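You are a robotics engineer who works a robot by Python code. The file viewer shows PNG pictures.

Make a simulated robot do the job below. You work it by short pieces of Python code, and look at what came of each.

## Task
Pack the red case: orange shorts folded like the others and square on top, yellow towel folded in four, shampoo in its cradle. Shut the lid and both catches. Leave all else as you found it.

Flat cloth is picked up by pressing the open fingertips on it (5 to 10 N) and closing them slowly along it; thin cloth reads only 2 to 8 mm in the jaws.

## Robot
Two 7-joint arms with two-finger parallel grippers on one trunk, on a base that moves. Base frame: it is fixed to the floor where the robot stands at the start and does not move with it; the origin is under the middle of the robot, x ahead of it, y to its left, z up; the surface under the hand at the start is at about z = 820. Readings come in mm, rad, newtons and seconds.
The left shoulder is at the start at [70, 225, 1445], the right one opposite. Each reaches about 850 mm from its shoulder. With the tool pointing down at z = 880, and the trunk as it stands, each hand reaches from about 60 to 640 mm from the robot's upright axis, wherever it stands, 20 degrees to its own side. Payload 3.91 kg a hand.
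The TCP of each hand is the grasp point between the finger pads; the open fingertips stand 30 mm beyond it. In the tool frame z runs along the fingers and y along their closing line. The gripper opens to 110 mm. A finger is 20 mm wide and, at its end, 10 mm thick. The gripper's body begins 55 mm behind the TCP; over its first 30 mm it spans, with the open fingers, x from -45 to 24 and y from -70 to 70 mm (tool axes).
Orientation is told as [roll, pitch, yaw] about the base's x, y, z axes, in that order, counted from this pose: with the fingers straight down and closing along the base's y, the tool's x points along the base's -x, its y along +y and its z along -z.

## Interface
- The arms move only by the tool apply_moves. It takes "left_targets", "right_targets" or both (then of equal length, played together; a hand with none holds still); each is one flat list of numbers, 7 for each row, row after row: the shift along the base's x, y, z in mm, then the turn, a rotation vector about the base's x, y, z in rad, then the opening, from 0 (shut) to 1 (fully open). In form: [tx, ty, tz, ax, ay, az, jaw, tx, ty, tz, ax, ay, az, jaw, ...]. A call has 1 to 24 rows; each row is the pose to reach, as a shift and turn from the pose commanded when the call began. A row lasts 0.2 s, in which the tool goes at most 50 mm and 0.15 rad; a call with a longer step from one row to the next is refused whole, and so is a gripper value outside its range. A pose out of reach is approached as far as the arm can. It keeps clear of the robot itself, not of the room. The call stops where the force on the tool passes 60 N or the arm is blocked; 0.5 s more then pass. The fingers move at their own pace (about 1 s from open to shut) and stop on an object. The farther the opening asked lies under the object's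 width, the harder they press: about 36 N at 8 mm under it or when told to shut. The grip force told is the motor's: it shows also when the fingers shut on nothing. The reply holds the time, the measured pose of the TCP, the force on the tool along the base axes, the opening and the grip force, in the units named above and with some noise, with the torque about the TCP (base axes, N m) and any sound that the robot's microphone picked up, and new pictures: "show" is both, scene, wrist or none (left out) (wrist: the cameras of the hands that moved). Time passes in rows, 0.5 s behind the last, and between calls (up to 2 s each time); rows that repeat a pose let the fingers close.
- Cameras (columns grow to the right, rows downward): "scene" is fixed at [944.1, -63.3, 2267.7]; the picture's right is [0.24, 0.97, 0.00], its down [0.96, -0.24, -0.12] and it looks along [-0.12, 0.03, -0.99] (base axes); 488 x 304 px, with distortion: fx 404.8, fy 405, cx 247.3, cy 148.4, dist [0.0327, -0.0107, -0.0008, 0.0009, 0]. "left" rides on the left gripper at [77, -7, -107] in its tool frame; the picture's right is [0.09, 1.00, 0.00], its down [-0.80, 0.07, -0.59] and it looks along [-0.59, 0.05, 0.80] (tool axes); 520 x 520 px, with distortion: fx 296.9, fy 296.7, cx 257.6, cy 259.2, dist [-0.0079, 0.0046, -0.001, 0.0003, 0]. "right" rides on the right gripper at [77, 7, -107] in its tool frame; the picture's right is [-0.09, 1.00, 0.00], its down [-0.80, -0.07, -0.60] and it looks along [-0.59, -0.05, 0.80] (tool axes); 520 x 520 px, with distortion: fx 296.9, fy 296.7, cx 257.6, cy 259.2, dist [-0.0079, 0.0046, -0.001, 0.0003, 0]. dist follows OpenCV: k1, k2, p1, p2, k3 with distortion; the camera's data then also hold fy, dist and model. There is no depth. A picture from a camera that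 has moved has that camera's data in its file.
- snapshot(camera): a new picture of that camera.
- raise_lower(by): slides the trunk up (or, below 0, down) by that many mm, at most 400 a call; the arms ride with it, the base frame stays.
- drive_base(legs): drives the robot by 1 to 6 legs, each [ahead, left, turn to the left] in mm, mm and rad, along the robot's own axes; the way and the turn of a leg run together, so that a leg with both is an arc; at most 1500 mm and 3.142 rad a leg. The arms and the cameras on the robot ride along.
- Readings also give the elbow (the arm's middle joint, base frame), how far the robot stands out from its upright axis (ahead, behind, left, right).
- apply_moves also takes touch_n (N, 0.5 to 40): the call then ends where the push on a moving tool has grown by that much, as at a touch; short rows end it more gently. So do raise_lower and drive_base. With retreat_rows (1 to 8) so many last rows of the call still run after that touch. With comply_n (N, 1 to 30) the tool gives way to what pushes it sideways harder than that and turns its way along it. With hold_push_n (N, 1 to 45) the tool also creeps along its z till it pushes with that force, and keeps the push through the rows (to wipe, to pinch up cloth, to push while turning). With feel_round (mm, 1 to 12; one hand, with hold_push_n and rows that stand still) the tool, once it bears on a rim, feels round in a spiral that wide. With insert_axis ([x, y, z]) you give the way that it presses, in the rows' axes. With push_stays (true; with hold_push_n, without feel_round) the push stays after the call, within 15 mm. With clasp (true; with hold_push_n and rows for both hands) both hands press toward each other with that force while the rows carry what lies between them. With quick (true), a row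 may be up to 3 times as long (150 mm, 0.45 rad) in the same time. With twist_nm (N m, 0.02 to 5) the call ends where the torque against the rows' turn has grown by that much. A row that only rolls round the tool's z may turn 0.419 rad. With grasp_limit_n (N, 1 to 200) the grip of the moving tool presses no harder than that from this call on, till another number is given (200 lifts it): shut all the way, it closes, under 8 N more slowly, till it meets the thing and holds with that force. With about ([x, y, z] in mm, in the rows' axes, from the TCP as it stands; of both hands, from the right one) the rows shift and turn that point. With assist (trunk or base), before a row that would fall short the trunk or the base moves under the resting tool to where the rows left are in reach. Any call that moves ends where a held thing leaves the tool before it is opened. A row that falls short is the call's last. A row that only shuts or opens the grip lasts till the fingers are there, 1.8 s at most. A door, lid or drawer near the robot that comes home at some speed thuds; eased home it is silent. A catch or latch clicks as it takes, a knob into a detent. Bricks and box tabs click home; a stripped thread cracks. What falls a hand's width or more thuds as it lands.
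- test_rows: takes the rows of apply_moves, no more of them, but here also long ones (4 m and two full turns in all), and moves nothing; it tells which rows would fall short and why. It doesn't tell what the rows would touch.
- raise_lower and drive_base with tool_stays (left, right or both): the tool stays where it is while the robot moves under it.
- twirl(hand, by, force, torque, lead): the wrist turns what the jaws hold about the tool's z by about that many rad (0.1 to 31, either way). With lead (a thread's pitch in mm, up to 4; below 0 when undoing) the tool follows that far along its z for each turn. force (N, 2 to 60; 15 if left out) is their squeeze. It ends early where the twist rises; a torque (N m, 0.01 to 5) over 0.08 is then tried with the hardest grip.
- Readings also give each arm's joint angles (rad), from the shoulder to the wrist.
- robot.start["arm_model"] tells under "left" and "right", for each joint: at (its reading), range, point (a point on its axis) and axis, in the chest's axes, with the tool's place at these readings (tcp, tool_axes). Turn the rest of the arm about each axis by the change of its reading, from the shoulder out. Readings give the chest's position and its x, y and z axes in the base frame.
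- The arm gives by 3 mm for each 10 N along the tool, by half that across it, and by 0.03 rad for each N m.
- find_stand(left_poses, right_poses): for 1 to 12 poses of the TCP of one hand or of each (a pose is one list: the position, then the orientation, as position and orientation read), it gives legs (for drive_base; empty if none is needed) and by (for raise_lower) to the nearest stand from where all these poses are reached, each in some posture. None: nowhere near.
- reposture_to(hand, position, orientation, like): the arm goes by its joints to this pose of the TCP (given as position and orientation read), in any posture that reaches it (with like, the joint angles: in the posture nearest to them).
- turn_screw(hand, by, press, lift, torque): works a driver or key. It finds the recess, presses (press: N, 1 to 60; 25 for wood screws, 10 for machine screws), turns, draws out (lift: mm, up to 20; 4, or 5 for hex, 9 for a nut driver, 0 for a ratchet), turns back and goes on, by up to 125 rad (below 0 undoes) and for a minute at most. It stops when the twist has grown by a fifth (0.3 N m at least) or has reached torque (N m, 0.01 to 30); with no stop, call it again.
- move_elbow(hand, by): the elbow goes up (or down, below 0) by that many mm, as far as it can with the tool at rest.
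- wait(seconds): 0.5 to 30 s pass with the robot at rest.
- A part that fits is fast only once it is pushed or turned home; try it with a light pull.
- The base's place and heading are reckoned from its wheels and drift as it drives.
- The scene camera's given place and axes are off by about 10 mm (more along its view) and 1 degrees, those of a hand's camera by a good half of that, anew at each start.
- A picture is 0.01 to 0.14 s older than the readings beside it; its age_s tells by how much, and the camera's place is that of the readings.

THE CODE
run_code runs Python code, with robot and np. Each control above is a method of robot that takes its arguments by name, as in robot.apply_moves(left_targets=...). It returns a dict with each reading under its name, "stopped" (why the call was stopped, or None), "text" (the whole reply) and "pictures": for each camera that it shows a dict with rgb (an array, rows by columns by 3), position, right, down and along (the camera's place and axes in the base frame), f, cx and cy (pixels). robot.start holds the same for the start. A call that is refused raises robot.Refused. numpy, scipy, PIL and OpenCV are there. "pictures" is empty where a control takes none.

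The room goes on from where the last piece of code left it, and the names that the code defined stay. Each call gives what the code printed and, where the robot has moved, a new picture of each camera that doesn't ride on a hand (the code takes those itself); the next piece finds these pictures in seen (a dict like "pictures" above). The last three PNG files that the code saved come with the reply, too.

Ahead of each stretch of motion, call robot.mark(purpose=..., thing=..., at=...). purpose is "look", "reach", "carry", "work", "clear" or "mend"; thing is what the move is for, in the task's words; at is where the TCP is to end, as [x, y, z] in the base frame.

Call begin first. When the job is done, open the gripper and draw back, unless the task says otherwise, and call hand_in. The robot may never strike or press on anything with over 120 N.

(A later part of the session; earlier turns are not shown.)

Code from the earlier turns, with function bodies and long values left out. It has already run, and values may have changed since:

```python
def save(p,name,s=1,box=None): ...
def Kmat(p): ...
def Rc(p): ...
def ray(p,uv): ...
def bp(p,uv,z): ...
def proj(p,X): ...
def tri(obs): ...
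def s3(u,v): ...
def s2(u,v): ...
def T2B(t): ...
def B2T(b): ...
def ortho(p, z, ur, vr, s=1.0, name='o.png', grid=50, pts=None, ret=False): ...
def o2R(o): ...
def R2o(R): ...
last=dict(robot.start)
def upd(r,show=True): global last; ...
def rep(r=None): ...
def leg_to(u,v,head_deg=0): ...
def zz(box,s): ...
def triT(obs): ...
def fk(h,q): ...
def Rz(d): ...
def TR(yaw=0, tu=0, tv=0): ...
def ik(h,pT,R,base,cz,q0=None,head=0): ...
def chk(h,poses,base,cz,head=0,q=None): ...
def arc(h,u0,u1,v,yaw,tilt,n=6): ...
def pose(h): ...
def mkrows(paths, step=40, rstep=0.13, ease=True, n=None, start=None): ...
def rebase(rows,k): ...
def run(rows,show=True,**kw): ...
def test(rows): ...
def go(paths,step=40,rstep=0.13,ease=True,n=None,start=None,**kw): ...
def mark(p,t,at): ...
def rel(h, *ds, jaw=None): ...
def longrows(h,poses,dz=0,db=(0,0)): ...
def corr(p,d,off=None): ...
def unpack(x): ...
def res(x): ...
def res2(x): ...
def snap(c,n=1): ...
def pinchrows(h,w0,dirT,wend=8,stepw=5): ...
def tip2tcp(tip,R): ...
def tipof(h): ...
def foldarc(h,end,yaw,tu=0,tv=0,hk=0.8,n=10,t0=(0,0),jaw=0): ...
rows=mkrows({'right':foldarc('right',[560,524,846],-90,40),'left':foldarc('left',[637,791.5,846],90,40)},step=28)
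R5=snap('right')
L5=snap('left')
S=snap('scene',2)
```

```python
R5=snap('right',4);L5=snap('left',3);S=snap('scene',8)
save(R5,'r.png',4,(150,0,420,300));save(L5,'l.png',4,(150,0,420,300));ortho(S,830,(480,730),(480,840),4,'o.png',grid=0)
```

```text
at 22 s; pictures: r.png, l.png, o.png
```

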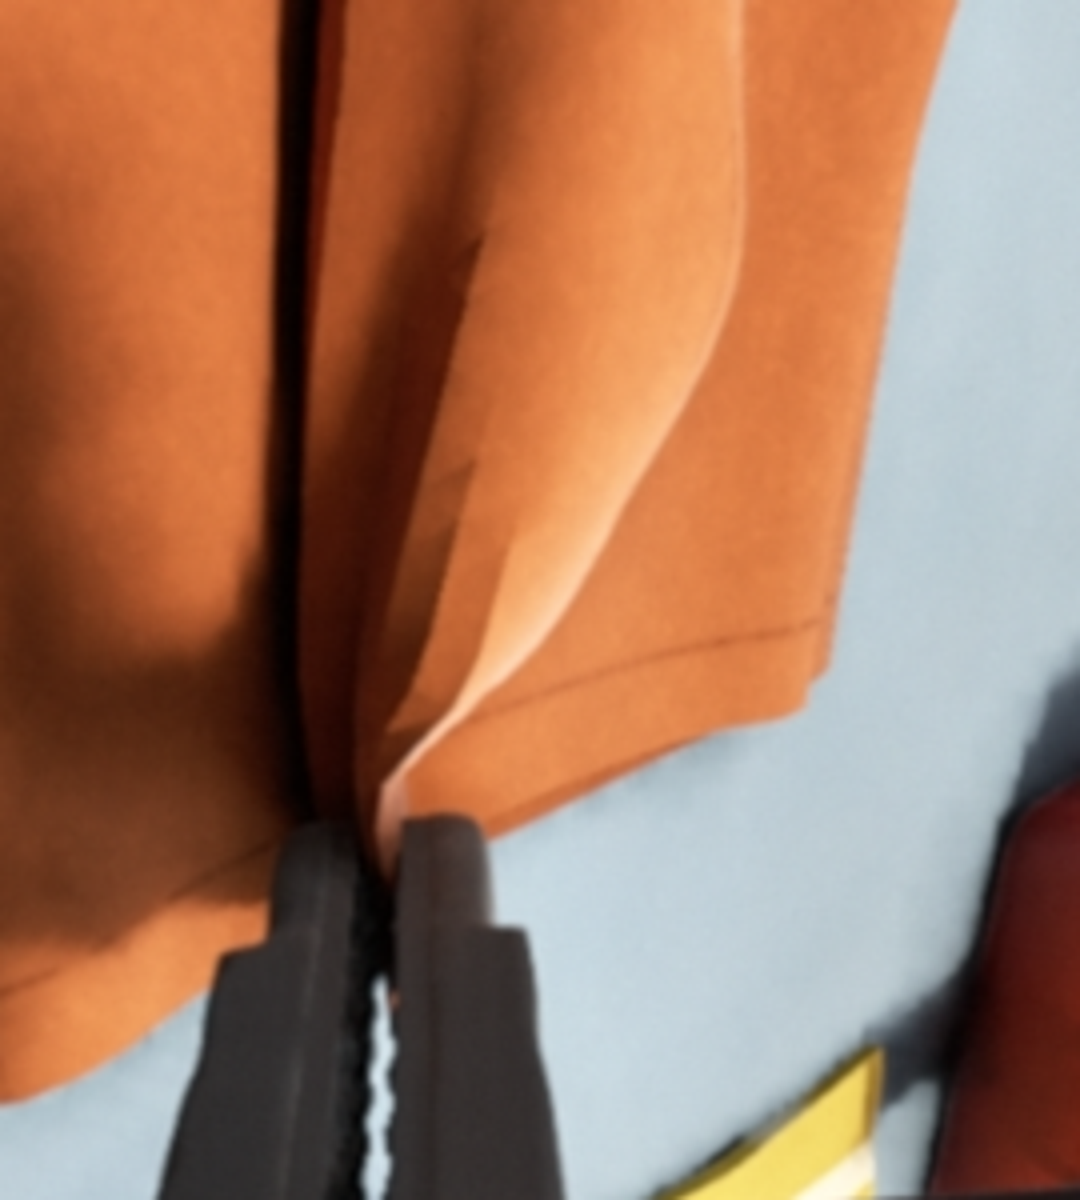

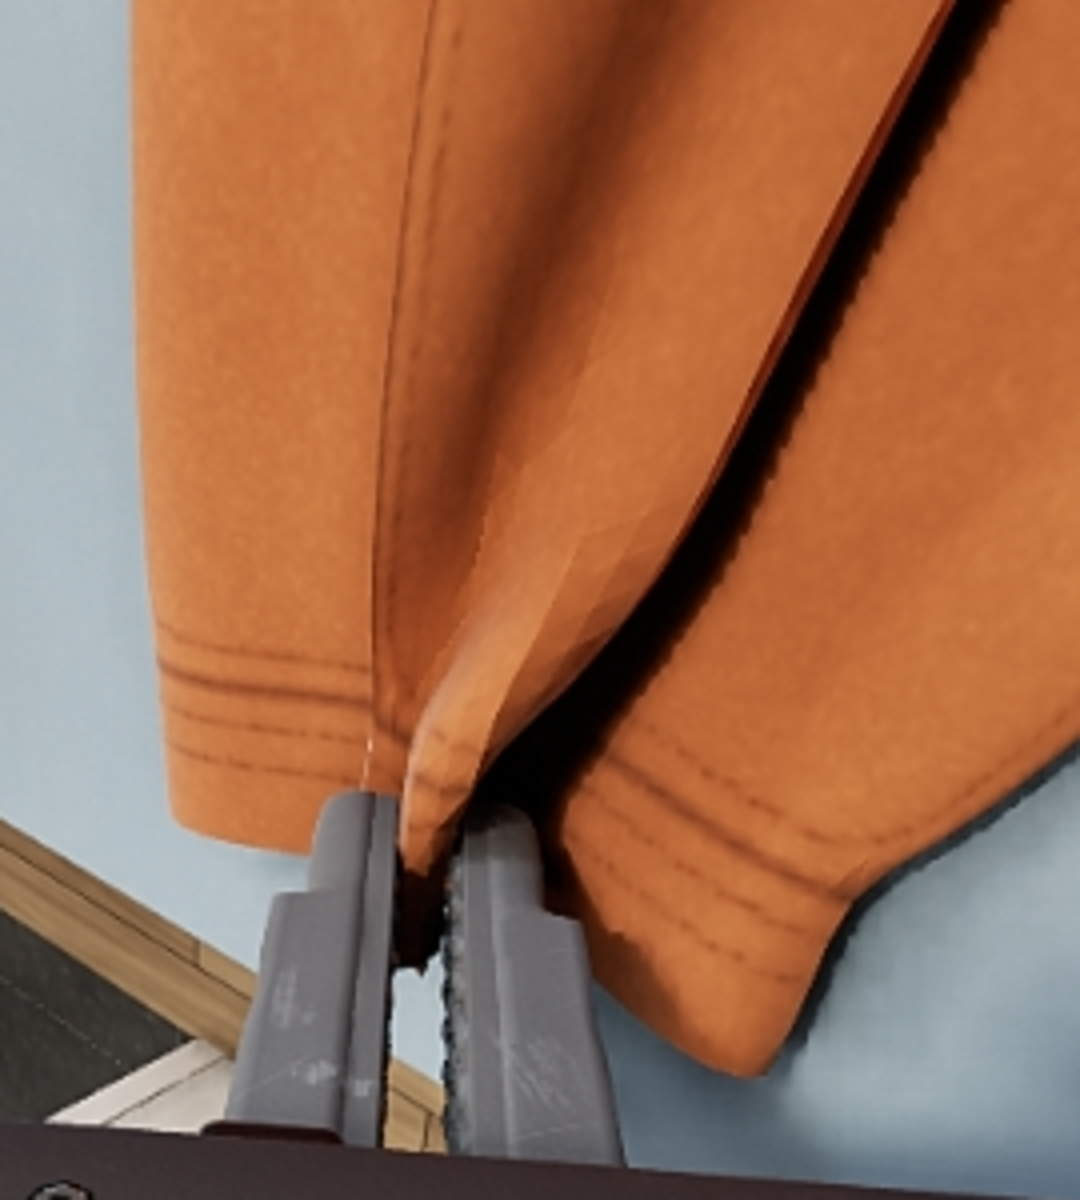

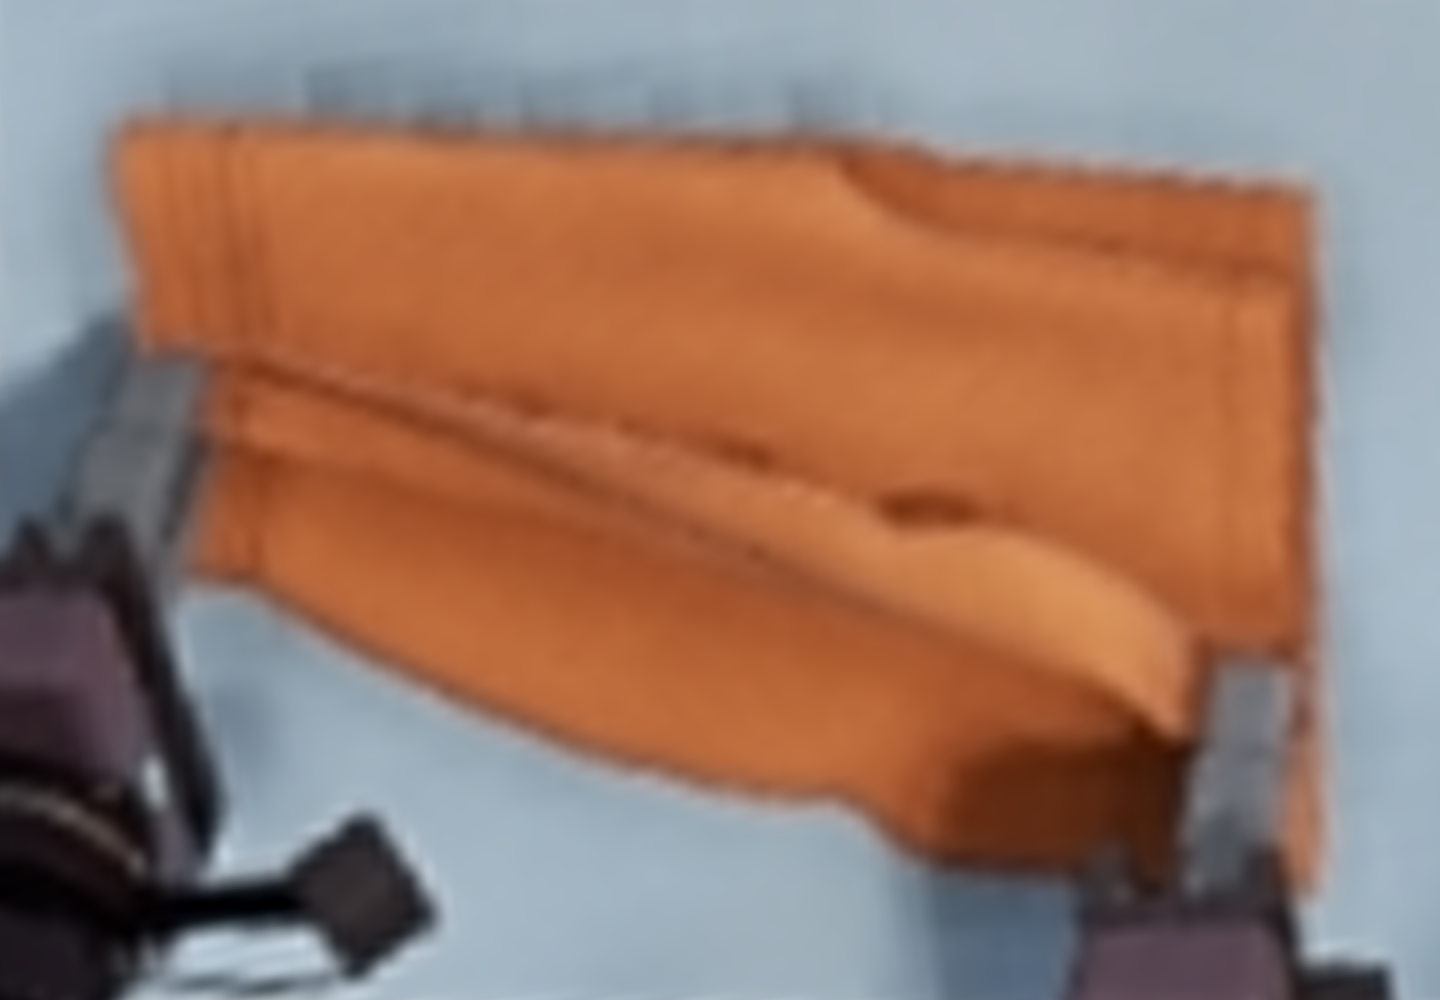

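```python
zr=zz((150,0),4)
def spx(p,u,v,z): return proj(p,T2B([u,v,z]))
print('top inner corner',triT([(R5,zr(805,710)),(S,spx(S,660,517,830))]))
print('low inner corner',triT([(R5,zr(830,665)),(S,spx(S,683,513,830))]))
print('low outer corner',B2T(bp(R5,s2(291,552),827)),triT([(R5,s2(291,552)),(S,spx(S,506,511,830))]))
print('waist fold',triT([(L5,zr(175,820)),(S,spx(S,698,812,830))]),'low waist corner',B2T(bp(L5,zr(765,1078),827)))
print(tipof('left'),tipof('right'))
ortho(R5,830,(480,730),(480,680),4,'or.png',grid=25);ortho(L5,830,(520,730),(640,840),4,'ol.png',grid=25)
```

```text
top inner corner (array([659.8, 515.4, 832.3]), [array([ 0.8, -1.9]), array([-0.3, -0.2])])
low inner corner (array([681.7, 513.9, 821.6]), [array([ 0.1, -0.3]), array([-0.1, -0. ])])
low outer corner [504.4 511.6 827. ] (array([504.8, 511.3, 826.3]), [array([ 0.4, -0.5]), array([-0.1, -0.1])])
waist fold (array([698. , 812.3, 833.3]), [array([ 0.1, -2.3]), array([ 0.4, -0.1])]) low waist corner [584.4 809.6 827. ]
[634.7 792.5 842.8] [559.2 523.5 841.7]
at 22 s; pictures: or.png, ol.png
```

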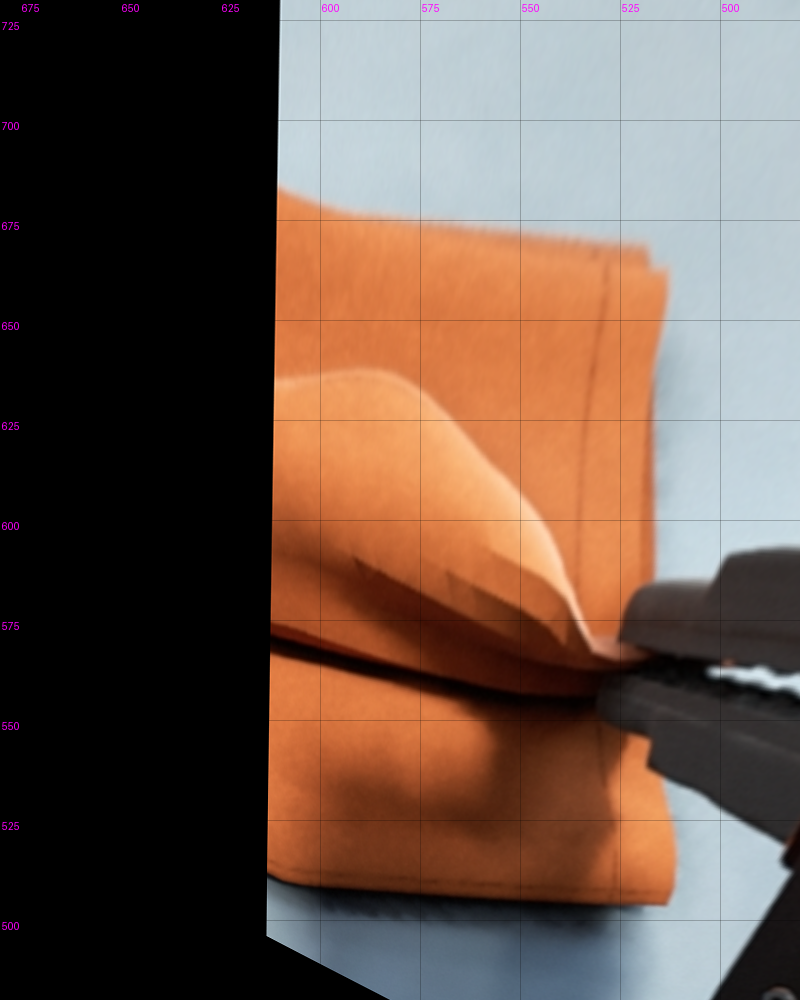

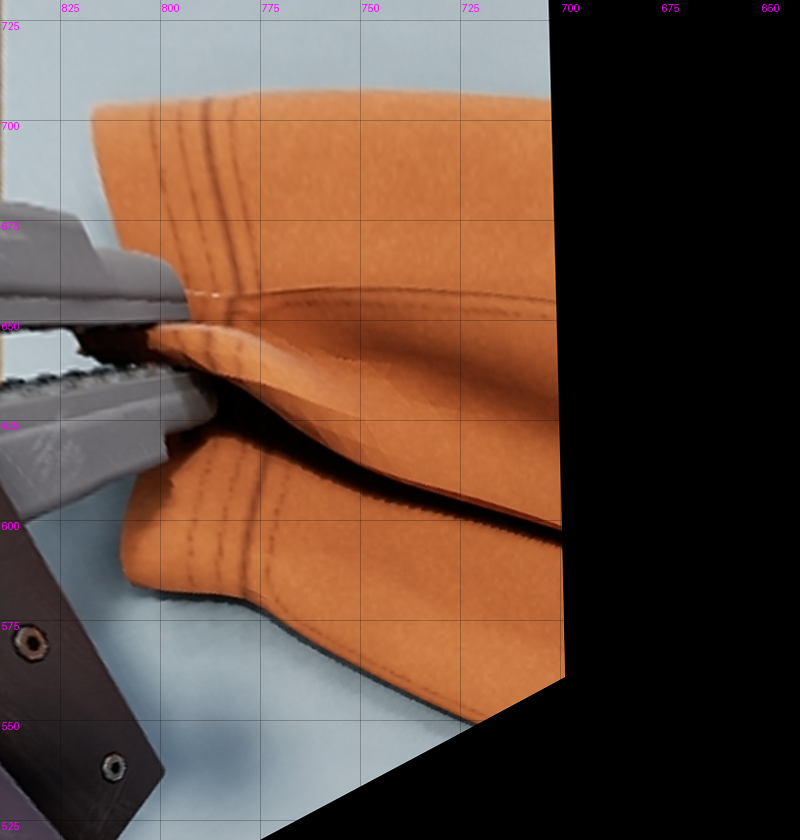

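```python
pl,Rl=pose('left');pr,Rr=pose('right')
def relpath(p,R,yaw):
    return [(p+[-3,0,5],R,.28),(p+[-18,0,10],R,.33),(tip2tcp(p+30*R[:,2]+[-55,0,30],TR(yaw,32)),TR(yaw,32),.35),(tip2tcp(p+30*R[:,2]+[-65,0,85],TR(yaw,15)),TR(yaw,15),.4)]
rows=mkrows({'left':relpath(pl,Rl,90),'right':relpath(pr,Rr,-90)},step=16)
test(rows);print(rows['right'].round(2))
```

```text
test(10 rows): right hand would fall short: row 2, 3, 4, 5, 8, 9, 10 (row 2: joint 3, 5 at its end (1 is at the shoulder); short by 15.0 mm and 0.0 rad; another posture of the arm reaches the last pose; with assist the robot looks for a place from which the rows are in reach)
[[ -3.4   1.5   5.5   0.    0.    0.    0.3]
 [-15.8   6.8   9.7   0.    0.    0.    0.3]
 [-28.9  12.4  15.8   0.    0.    0.    0.3]
 [-41.6  17.8  23.4   0.    0.1   0.    0.3]
 [-47.7  20.4  32.5   0.1   0.1   0.    0.3]
 [-48.4  20.7  43.3   0.1   0.2   0.    0.4]
 [-48.9  20.9  56.1   0.1   0.2   0.    0.4]
 [-49.3  21.1  70.9   0.1   0.3  -0.    0.4]
 [-49.4  21.1  83.9   0.2   0.4  -0.    0.4]
 [-49.4  21.1  90.8   0.2   0.4  -0.    0.4]]
at 22 s; pictures: scene
```

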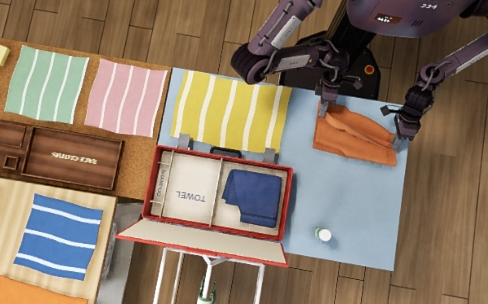

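```python
def W(tip,R,j): return (tip2tcp(tip,R),R,j)
def relpath(h,yaw):
    t=tipof(h)
    return [W(t+[-3,0,3],TR(yaw,37),.28),W(t+[-20,0,4],TR(yaw,29),.33),W(t+[-50,0,14],TR(yaw,16),.35),W(t+[-66,0,45],TR(yaw,6),.4),W(t+[-60,0,90],TR(yaw,0),.4)]
rows=mkrows({'left':relpath('left',90),'right':relpath('right',-90)},step=20,rstep=.1)
test(rows)
```

```text
test(10 rows): left hand would fall short: row 10 (row 10: joint 6 at its end (1 is at the shoulder); short by 5.0 mm and 0.017 rad; another posture of the arm reaches the last pose; with assist the robot looks for a place from which the rows are in reach)
at 22 s; pictures: scene
```

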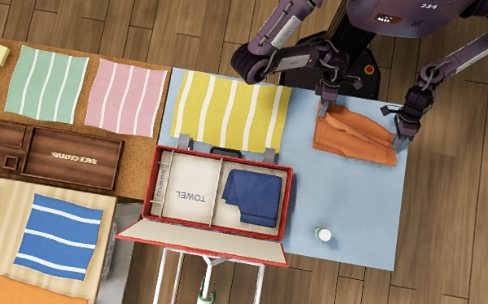

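```python
def relpath(h,yaw):
    t=tipof(h)
    return [W(t+[-3,0,3],TR(yaw,37),.28),W(t+[-20,0,4],TR(yaw,29),.33),W(t+[-50,0,14],TR(yaw,16),.35),W(t+[-66,0,45],TR(yaw,9),.4),W(t+[-60,0,80],TR(yaw,8),.4)]
rows=mkrows({'left':relpath('left',90),'right':relpath('right',-90)},step=17,rstep=.09)
mark('clear','orange shorts',[495,524,952])
run(rows)
R5=snap('right');L5=snap('left');S=snap('scene',3)
save(R5,'r.png',2);save(L5,'l.png',2);ortho(S,828,(430,750),(430,880),3,'o.png')
```

```text
rows 11
t=26.4 stopped=None
 left T[570.9 792.5 952.1] z[0.14, -0.0, -0.99] y[-0.99, 0.0, -0.14] F[-1.   0.9  0.8] open 44.8 grip 0.0 q[-0.32, 0.13, -0.26, 2.33, 0.01, -1.84, 1.85]
 right T[494.8 523.1 951.2] z[0.14, 0.0, -0.99] y[0.99, 0.0, 0.14] F[ 0.7  0.5 -0.2] open 44.5 grip 0.1 q[-0.49, 0.28, -0.44, 2.46, -0.24, -1.79, 2.32]
 base T[227.3 635.3] head -0.1 chest z 1305
  > left joints allow a turn about the tool's z of: [1.396, -1.396]
  > right joints allow a turn about the tool's z of: [0.524, -1.92]
at 26 s; pictures: scene, r.png, l.png, o.png
```

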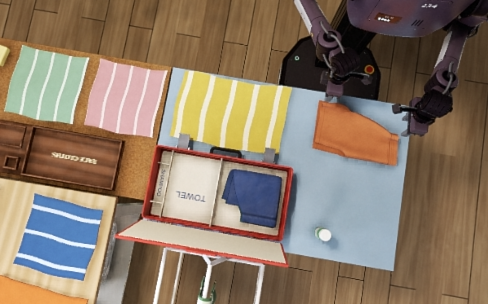

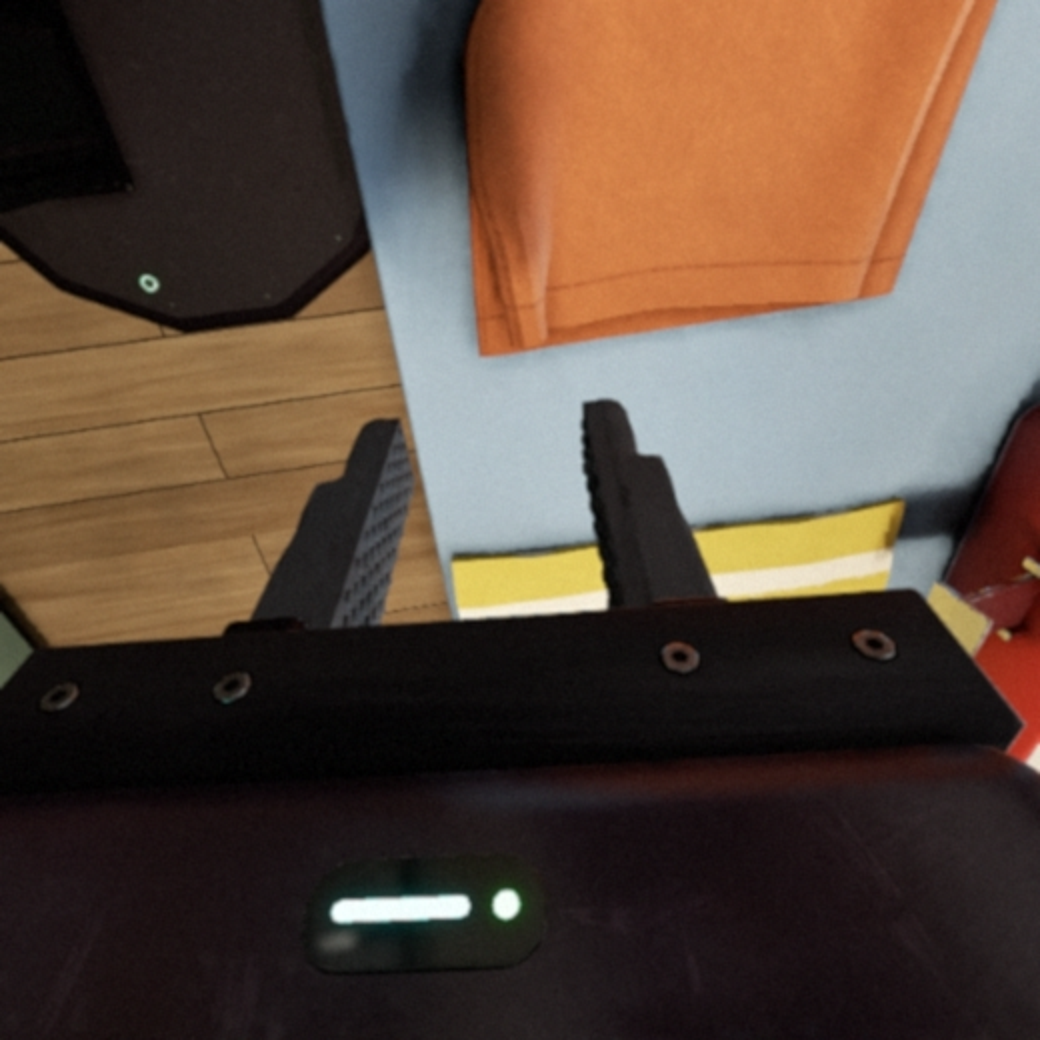

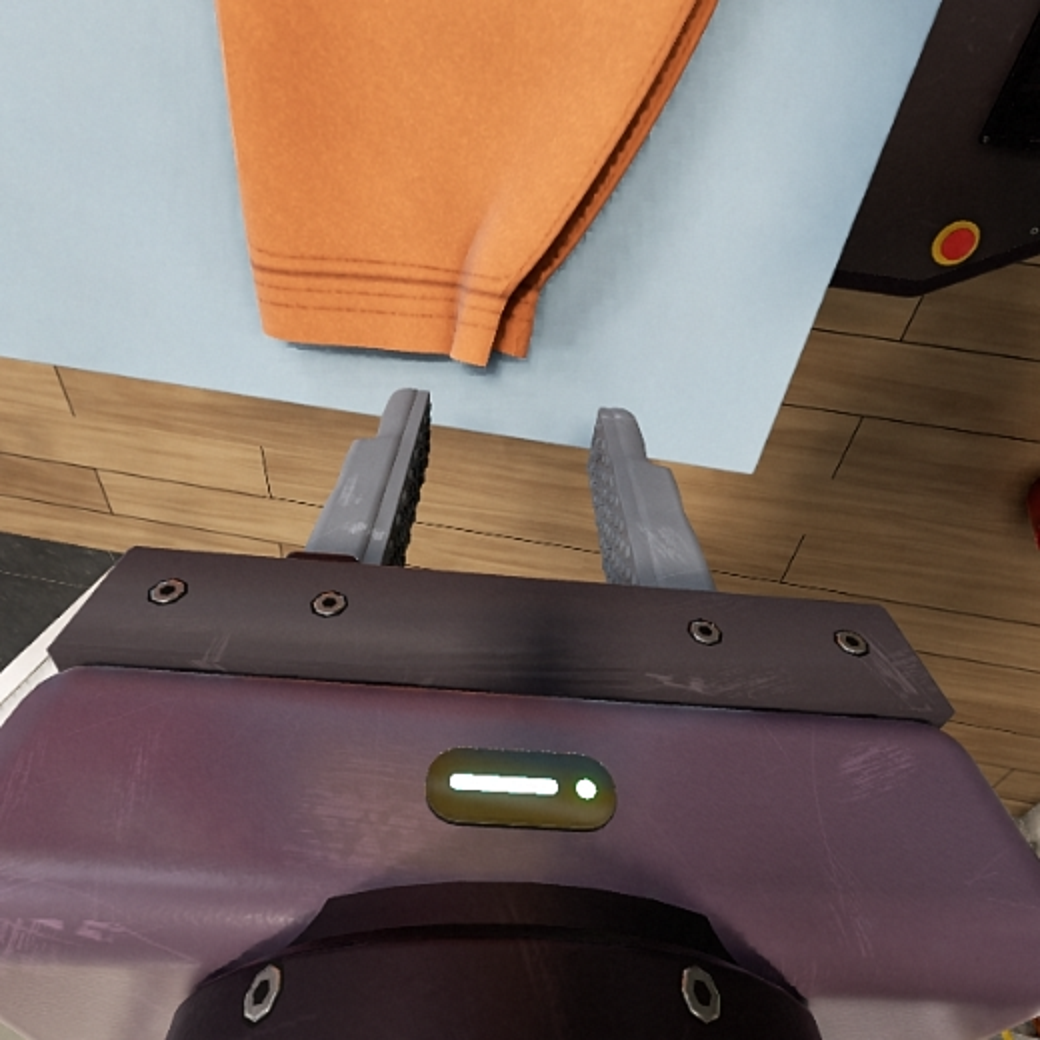

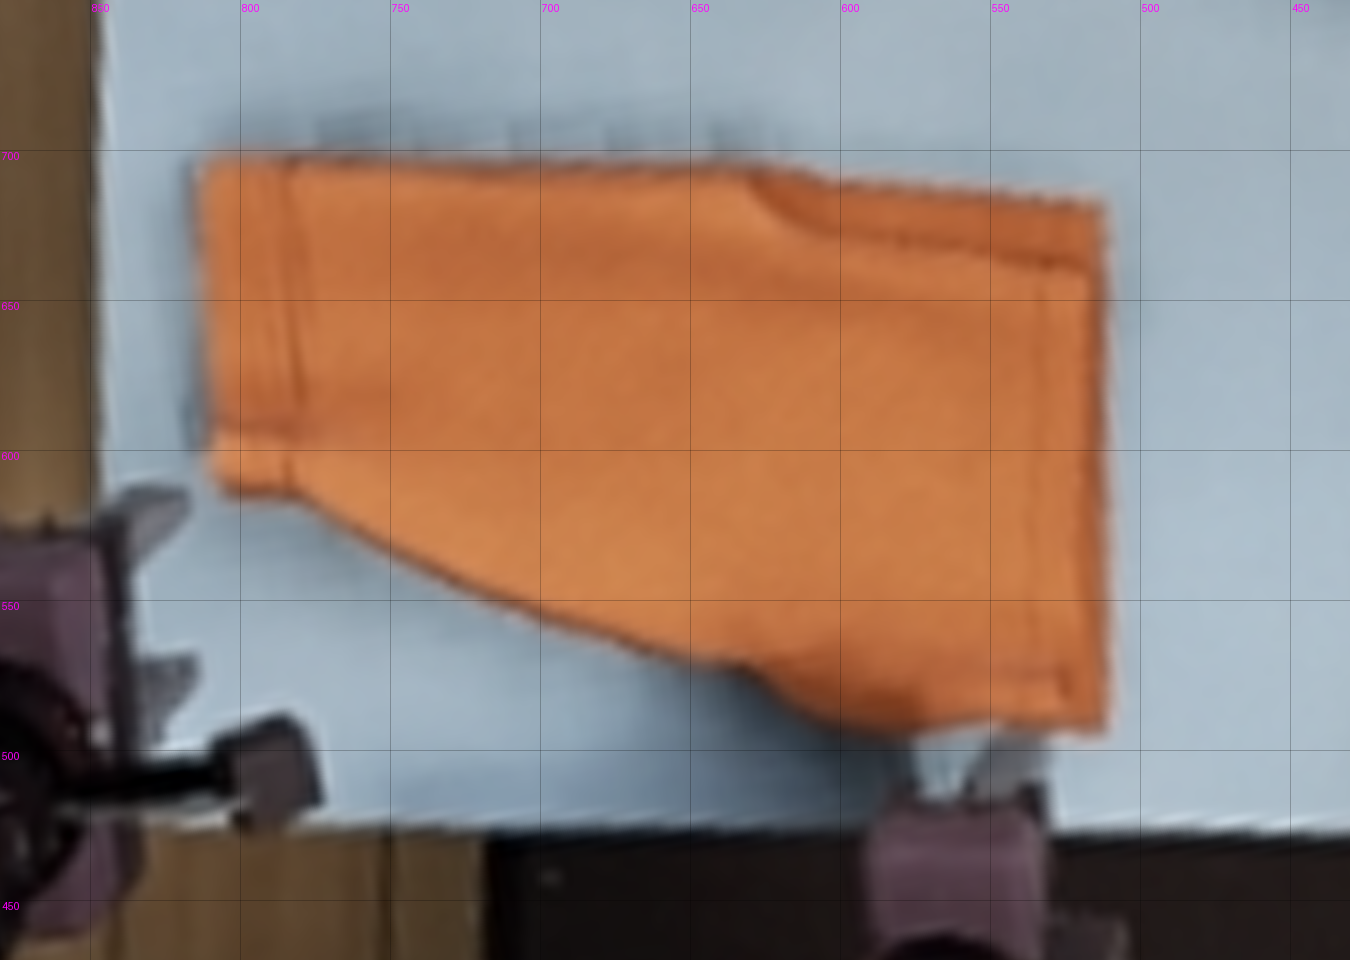

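```python
ortho(L5,829,(560,720),(700,860),5,'ol.png',grid=10)
for base,cz in(((330,290),1445),((330,290),1380),((300,290),1330)):
    print(base,cz)
    chk('left',[([640,400,1230],TR(90,25)),([950,355,1215],TR(90,25)),([950,355,1150],TR(90,15)),([790,355,1060],TR(90,15)),([860,355,1010],TR(90,0)),([935,355,905],TR(90,-8)),([965,355,900],TR(90,20))],base,cz)
print()
for cz in (1305,1445):
  chk('left',[([630,790,855],TR(0,0,-15)),([630,720,1000],TR(0,0,-5)),([630,640,1100],TR(0,10,0)),([630,680,1225],TR(45,20,0)),([630,700,1230],TR(90,25,0))],(227,635),cz)
```

```text
(330, 290) 1445
l [640, 400, 1230] err 52.0 0.001 [-0.22, -0.06, -0.38, 2.49, -0.72, -1.99, 2.52] elbow [ 356.  495. 1149.]
l [950, 355, 1215] err 0.0 0.000 [0.6, -0.09, -0.34, 1.55, -0.15, -1.74, 2.07] elbow [ 586.  487. 1210.]
l [950, 355, 1150] err 0.0 0.000 [0.6, -0.12, -0.35, 1.37, 0.07, -1.73, 1.86] elbow [ 585.  478. 1211.]
l [790, 355, 1060] err 0.0 0.000 [0.11, 0.13, -0.61, 1.86, 0.26, -1.67, 1.93] elbow [ 453.  548. 1151.]
l [860, 355, 1010] err 0.0 0.000 [0.36, -0.12, -0.38, 1.32, 0.24, -1.7, 1.73] elbow [ 524.  477. 1174.]
l [935, 355, 905] err 15.5 0.030 [0.93, -0.24, -0.13, 0.12, -0.0, -1.19, 1.84] elbow [ 648.  447. 1289.]
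l [965, 355, 900] err 0.0 0.000 [0.62, -0.11, -0.47, 0.62, -0.05, -0.92, 2.09] elbow [ 590.  478. 1215.]
(330, 290) 1380
l [640, 400, 1230] err 90.5 0.072 [0.08, 0.26, -0.62, 2.49, -0.0, -1.99, 2.24] elbow [ 443.  585. 1090.]
l [950, 355, 1215] err 0.0 0.000 [0.73, -0.08, -0.41, 1.57, 0.16, -1.88, 1.83] elbow [ 615.  488. 1171.]
l [950, 355, 1150] err 0.0 0.000 [0.7, -0.11, -0.4, 1.41, 0.26, -1.87, 1.72] elbow [ 609.  479. 1167.]
l [790, 355, 1060] err 0.0 0.000 [0.2, 0.12, -0.6, 1.97, 0.25, -1.86, 1.94] elbow [ 478.  545. 1091.]
l [860, 355, 1010] err 0.0 0.000 [0.4, -0.09, -0.41, 1.45, 0.27, -1.87, 1.73] elbow [ 536.  483. 1114.]
l [935, 355, 905] err 0.0 0.000 [0.83, -0.21, -0.16, 0.48, -0.12, -1.46, 1.95] elbow [ 632.  454. 1199.]
l [965, 355, 900] err 0.0 0.000 [0.54, -0.06, -0.44, 0.95, -0.07, -1.15, 2.08] elbow [ 572.  493. 1134.]
(300, 290) 1330
l [640, 400, 1230] err 94.8 0.169 [0.14, 0.17, -0.51, 2.49, -0.0, -1.99, 2.11] elbow [ 431.  560. 1039.]
l [950, 355, 1215] err 0.0 0.000 [0.9, -0.12, -0.36, 1.42, 0.18, -1.9, 1.78] elbow [ 617.  475. 1162.]
l [950, 355, 1150] err 0.0 0.000 [0.87, -0.15, -0.35, 1.27, 0.27, -1.91, 1.68] elbow [ 611.  469. 1156.]
l [790, 355, 1060] err 0.0 0.000 [0.33, 0.04, -0.54, 1.92, 0.2, -1.97, 1.92] elbow [ 486.  522. 1053.]
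l [860, 355, 1010] err 0.0 0.000 [0.54, -0.13, -0.37, 1.39, 0.24, -1.96, 1.73] elbow [ 541.  475. 1087.]
l [935, 355, 905] err 0.0 0.000 [0.99, -0.23, -0.11, 0.35, -0.07, -1.49, 1.9] elbow [ 627.  449. 1188.]
l [965, 355, 900] err 0.0 0.000 [0.64, -0.08, -0.39, 0.93, -0.11, -1.23, 2.07] elbow [ 566.  487. 1103.]

l [630, 790, 855] err 0.0 0.000 [-0.15, -0.21, -0.01, 1.86, 0.33, -1.73, -0.35] elbow [ 276.  801. 1012.]
l [630, 720, 1000] err 20.3 0.076 [-0.03, -0.08, -0.34, 2.09, -0.0, -1.99, 0.34] elbow [ 309.  834. 1007.]
l [630, 640, 1100] err 44.6 0.169 [0.19, -0.02, -0.66, 2.13, -0.0, -1.99, 0.66] elbow [ 373.  847. 1015.]
l [630, 680, 1225] err 76.0 0.288 [0.28, 0.04, -0.57, 2.35, -0.0, -1.99, 1.36] elbow [ 398.  866. 1022.]
l [630, 700, 1230] err 67.2 0.252 [0.27, 0.09, -0.54, 2.42, -0.0, -1.99, 2.12] elbow [ 397.  883. 1022.]
l [630, 790, 855] err 0.0 0.000 [0.01, 0.12, -0.04, 1.31, -0.99, -1.11, 0.98] elbow [ 322.  900. 1148.]
l [630, 720, 1000] err 0.0 0.000 [-0.11, -0.11, -0.22, 1.82, -0.3, -1.73, 0.51] elbow [ 286.  827. 1147.]
l [630, 640, 1100] err 0.0 0.000 [0.11, 0.03, -0.69, 1.95, -0.03, -1.89, 0.72] elbow [ 349.  862. 1149.]
l [630, 680, 1225] err 17.3 0.066 [0.18, 0.13, -0.65, 2.27, -0.0, -1.99, 1.45] elbow [ 368.  891. 1154.]
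l [630, 700, 1230] err 8.2 0.031 [0.18, 0.19, -0.64, 2.34, -0.0, -1.99, 2.24] elbow [ 368.  910. 1157.]
at 26 s; pictures: ol.png
```

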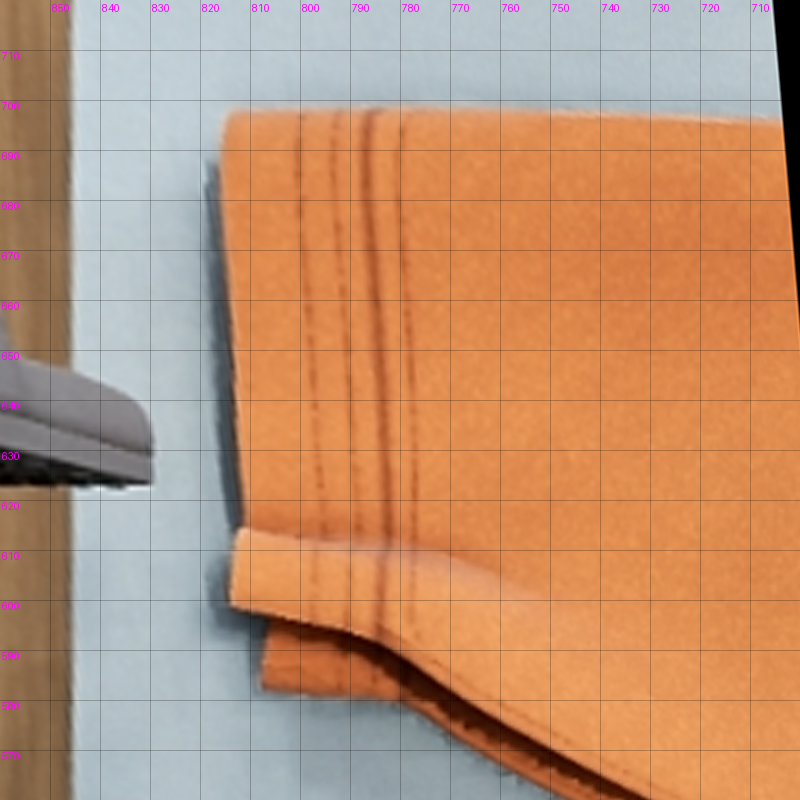

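```python
Rw=TR(0,0,-7.5)
rows=mkrows({'left':[W([610,792,905],TR(45,3,-4),46/110),W([632,793,862],TR(3,0,-7.5),46/110),W([632,793,845],Rw,46/110)],
             'right':[([530,470,975],TR(-45,6),.42),([570,410,995],TR(-3,5),.42),([575,400,997],TR(0,5),.42)]},step=30)
test(rows)
mark('reach','orange shorts',[632,797,875])
run(rows)
L6=snap('left',2);save(L6,'l.png',2);ortho(L6,829,(560,720),(720,860),5,'ol.png',grid=10)
```

```text
test(14 rows): left hand would fall short: row 11, 12, 13, 14 (row 11: the arm would meet the robot's body; short by 6.0 mm and 0.087 rad; another posture of the arm reaches the last pose; with assist the robot looks for a place from which the rows are in reach)
right hand would fall short: row 11, 12, 13, 14 (row 11: the arm would meet the robot's body; short by 11.0 mm and 0.105 rad; another posture of the arm reaches the last pose; with assist the robot looks for a place from which the rows are in reach)
rows 14
t=29.0 stopped=None
 left T[626.5 795.7 915.8] z[0.03, -0.11, -0.99] y[-0.34, 0.93, -0.11] F[-1.4  0.8  0.4] open 44.8 grip 0.0 q[-0.15, -0.16, -0.02, 2.04, -0.17, -1.87, 0.49]
 right T[551.5 438.7 987.3] z[0.1, 0.0, -1.0] y[0.35, 0.93, 0.04] F[ 1.1  1.5 -0.9] open 44.5 grip 0.1 q[-0.37, -0.14, -0.0, 2.44, -0.3, -1.99, 0.58]
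 base T[227.3 635.3] head -0.1 chest z 1305
  > left hand out of reach, approached as far as the arm can: row 11 (row 11: the arm would meet the robot's body; short by 6.0 mm and 0.087 rad)
  > right hand out of reach, approached as far as the arm can: row 11 (row 11: the arm would meet the robot's body; short by 11.0 mm and 0.105 rad)
  > left joints allow a turn about the tool's z of: [0.0, -3.142]
  > right joints allow a turn about the tool's z of: [2.618, 0.0]
at 29 s; pictures: scene, l.png, ol.png
```

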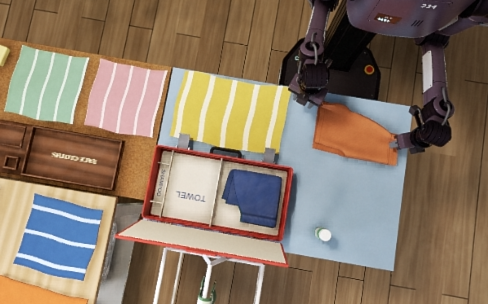

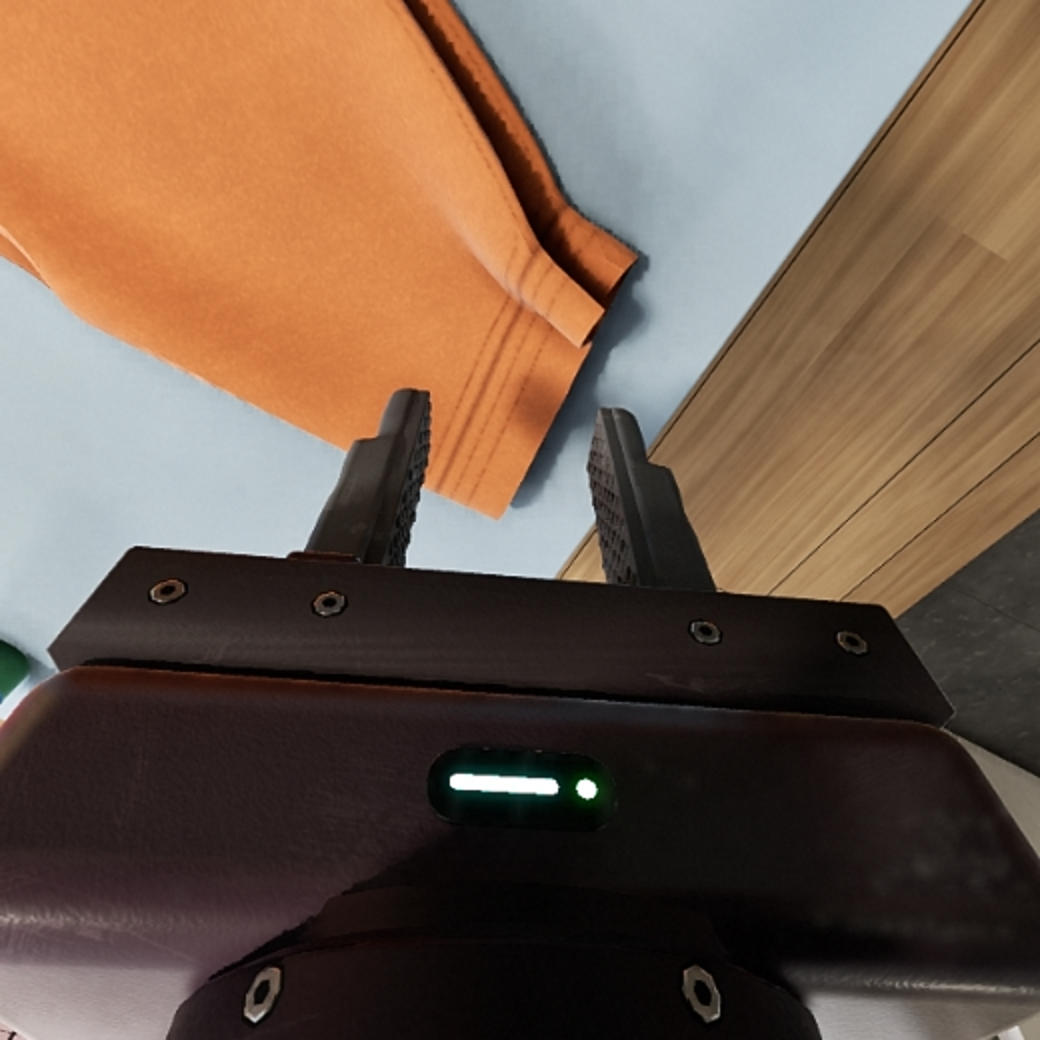

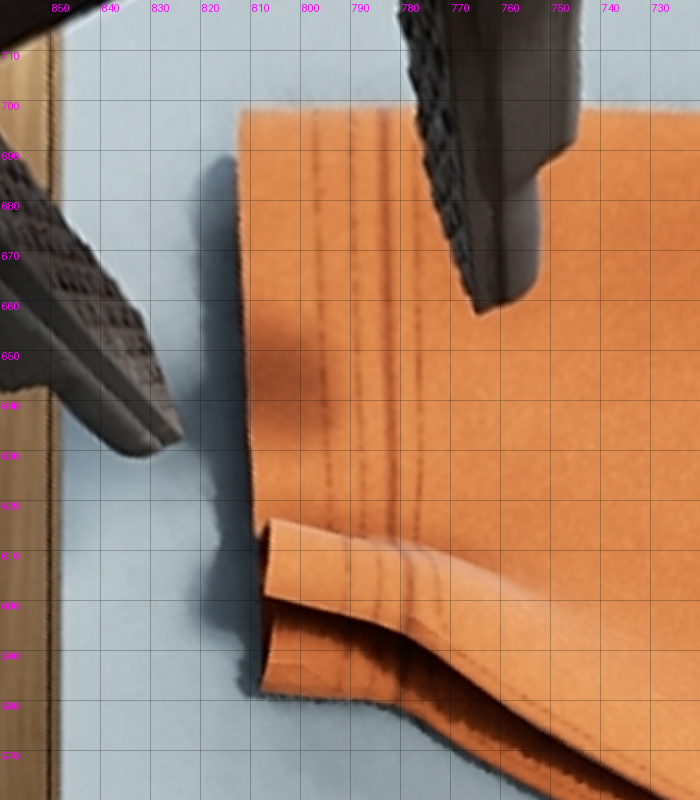

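```python
def ok(rows):
    N=len(next(iter(rows.values())));idx=np.unique(np.linspace(0,N-1,min(N,24)).round().astype(int))
    r=robot.test_rows(**{h+'_targets':x[idx].ravel().tolist() for h,x in rows.items()})
    t=r['text'] if isinstance(r,dict) else r
    good='every row is in reach' in t and 'fall short' not in t
    if not good: print('TEST(%d rows):'%N,t)
    return good
def tgo(paths,step=40,rstep=0.13,ease=True,n=None,**kw):
    rows=mkrows(paths,step,rstep,ease,n)
    if not ok(rows): raise RuntimeError('not in reach; nothing moved')
    return run(rows,**kw)
mark('reach','orange shorts',[632,795,870])
upd(robot.raise_lower(by=140,tool_stays='both'))
print(triT([(L5,s2(487,366)),(L6,s2(604,310))]),triT([(L5,s2(267,335)),(L6,s2(499,519))]),triT([(L5,s2(526,357)),(L6,s2(638,257))]))
tgo({'left':[W([632,790.5,850],TR(2,0,-7.5),46/110),W([632,790.5,838],Rw,46/110)]},step=20)
L6b=snap('left',2);save(L6b,'l.png',2);ortho(L6b,829,(560,720),(720,860),5,'ol.png',grid=10)
```

```text
t=31.6 stopped=None
 left T[626.5 795.3 915.4] z[0.03, -0.11, -0.99] y[-0.34, 0.93, -0.11] F[-2.3  0.4  0.2] open 44.8 grip 0.1 q[-0.18, -0.1, -0.01, 1.69, -0.15, -1.47, 0.49]
 right T[551.4 439.  986.3] z[0.1, 0.0, -1.0] y[0.35, 0.93, 0.04] F[1.1 1.7 0.7] open 44.5 grip 0.0 q[-0.48, 0.02, -0.02, 2.13, -0.32, -1.54, 0.72]
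 base T[227.3 635.3] head -0.1 chest z 1445
(array([594.3, 803.2, 854.9]), [array([-0.6,  0.2]), array([ 0.2, -0.9])]) (array([690.7, 810.7, 838.4]), [array([ 0.2, -0.1]), array([-0. ,  0.2])]) (array([582.3, 808.4, 826.7]), [array([-0.3,  0. ]), array([ 0.1, -0.4])])
rows 5
t=32.9 stopped=None
 left T[631.9 794.8 868. ] z[0.0, -0.14, -0.99] y[0.0, 0.99, -0.14] F[-1.2  1.2  1.1] open 44.8 grip 0.1 q[-0.11, -0.08, 0.03, 1.48, -0.32, -1.36, 0.27]
 right T[551.5 439.2 986.9] z[0.1, 0.0, -1.0] y[0.35, 0.93, 0.04] F[1.3 1.5 0.7] open 44.5 grip 0.1 q[-0.48, 0.02, -0.02, 2.13, -0.32, -1.54, 0.72]
 base T[227.3 635.3] head -0.1 chest z 1444
  > left joints allow a turn about the tool's z of: [5.585, -0.873]
at 33 s; pictures: scene, l.png, ol.png
```

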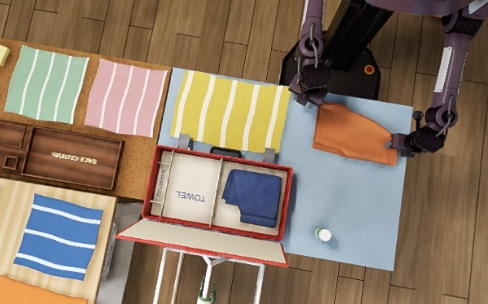

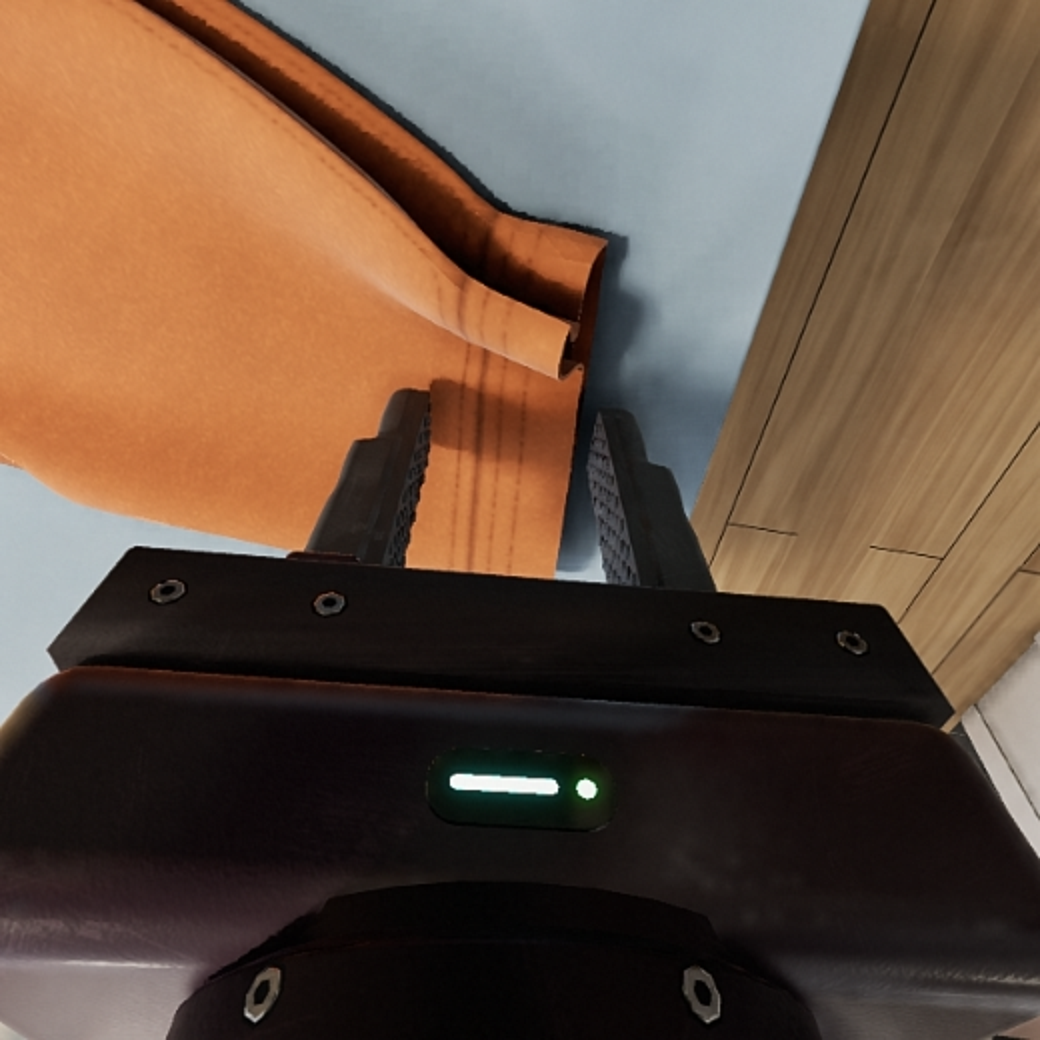

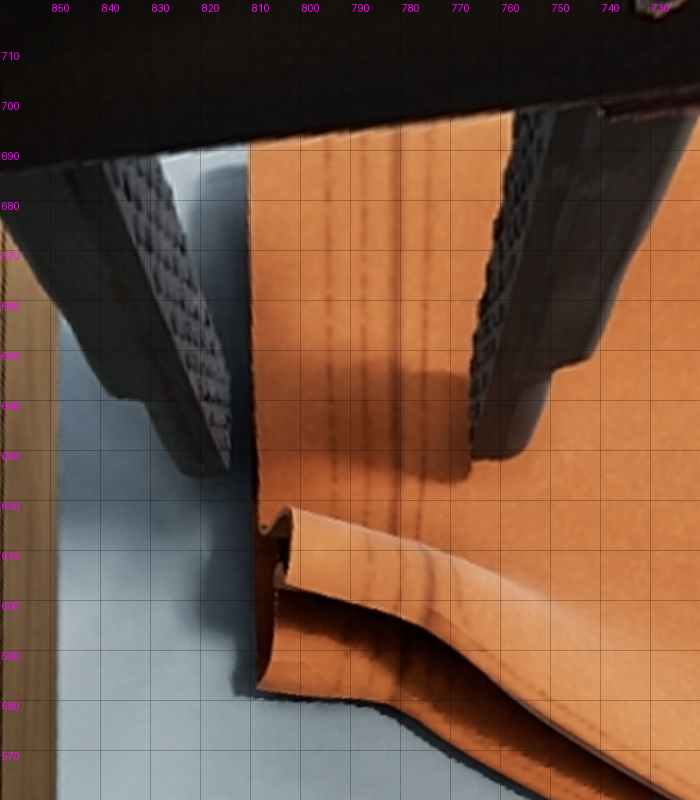

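```python
r=run({'left':rel('left',(0,1,-6),(0,1,-9),*[(0,1,-9)]*5)},hold_push_n=7)
def corners(h):
    p,R=pose(h);w=last[h+'_opening']
    return [(p+R@np.array([0,y,30])).round(1) for y in(-w/2-8,-w/2,w/2,w/2+8)]
print(corners('left'),B2T(last['left_torque'])*100)
L6b=snap('left',2);save(L6b,'l.png',4,(130,80,390,300))
```

```text
rows 7
t=34.5 stopped=None
 left T[631.8 795.6 854.2] z[0.0, -0.14, -0.99] y[0.0, 0.99, -0.14] F[-0.6 -0.3  1.2] open 44.8 grip 0.0 q[-0.1, -0.06, 0.02, 1.43, -0.31, -1.32, 0.27]
 right T[551.5 439.1 986.9] z[0.1, 0.0, -1.0] y[0.35, 0.93, 0.04] F[1.1 1.5 0.7] open 44.5 grip 0.1 q[-0.48, 0.02, -0.02, 2.13, -0.32, -1.54, 0.72]
 base T[227.3 635.3] head -0.1 chest z 1444
  > left joints allow a turn about the tool's z of: [5.585, -0.873]
[array([631.7, 761.4, 828.6]), array([631.7, 769.4, 827.5]), array([631.9, 813.7, 821.4]), array([631.9, 821.7, 820.4])] [ 9.3 -1.4 -4. ]
at 35 s; pictures: scene, l.png
```

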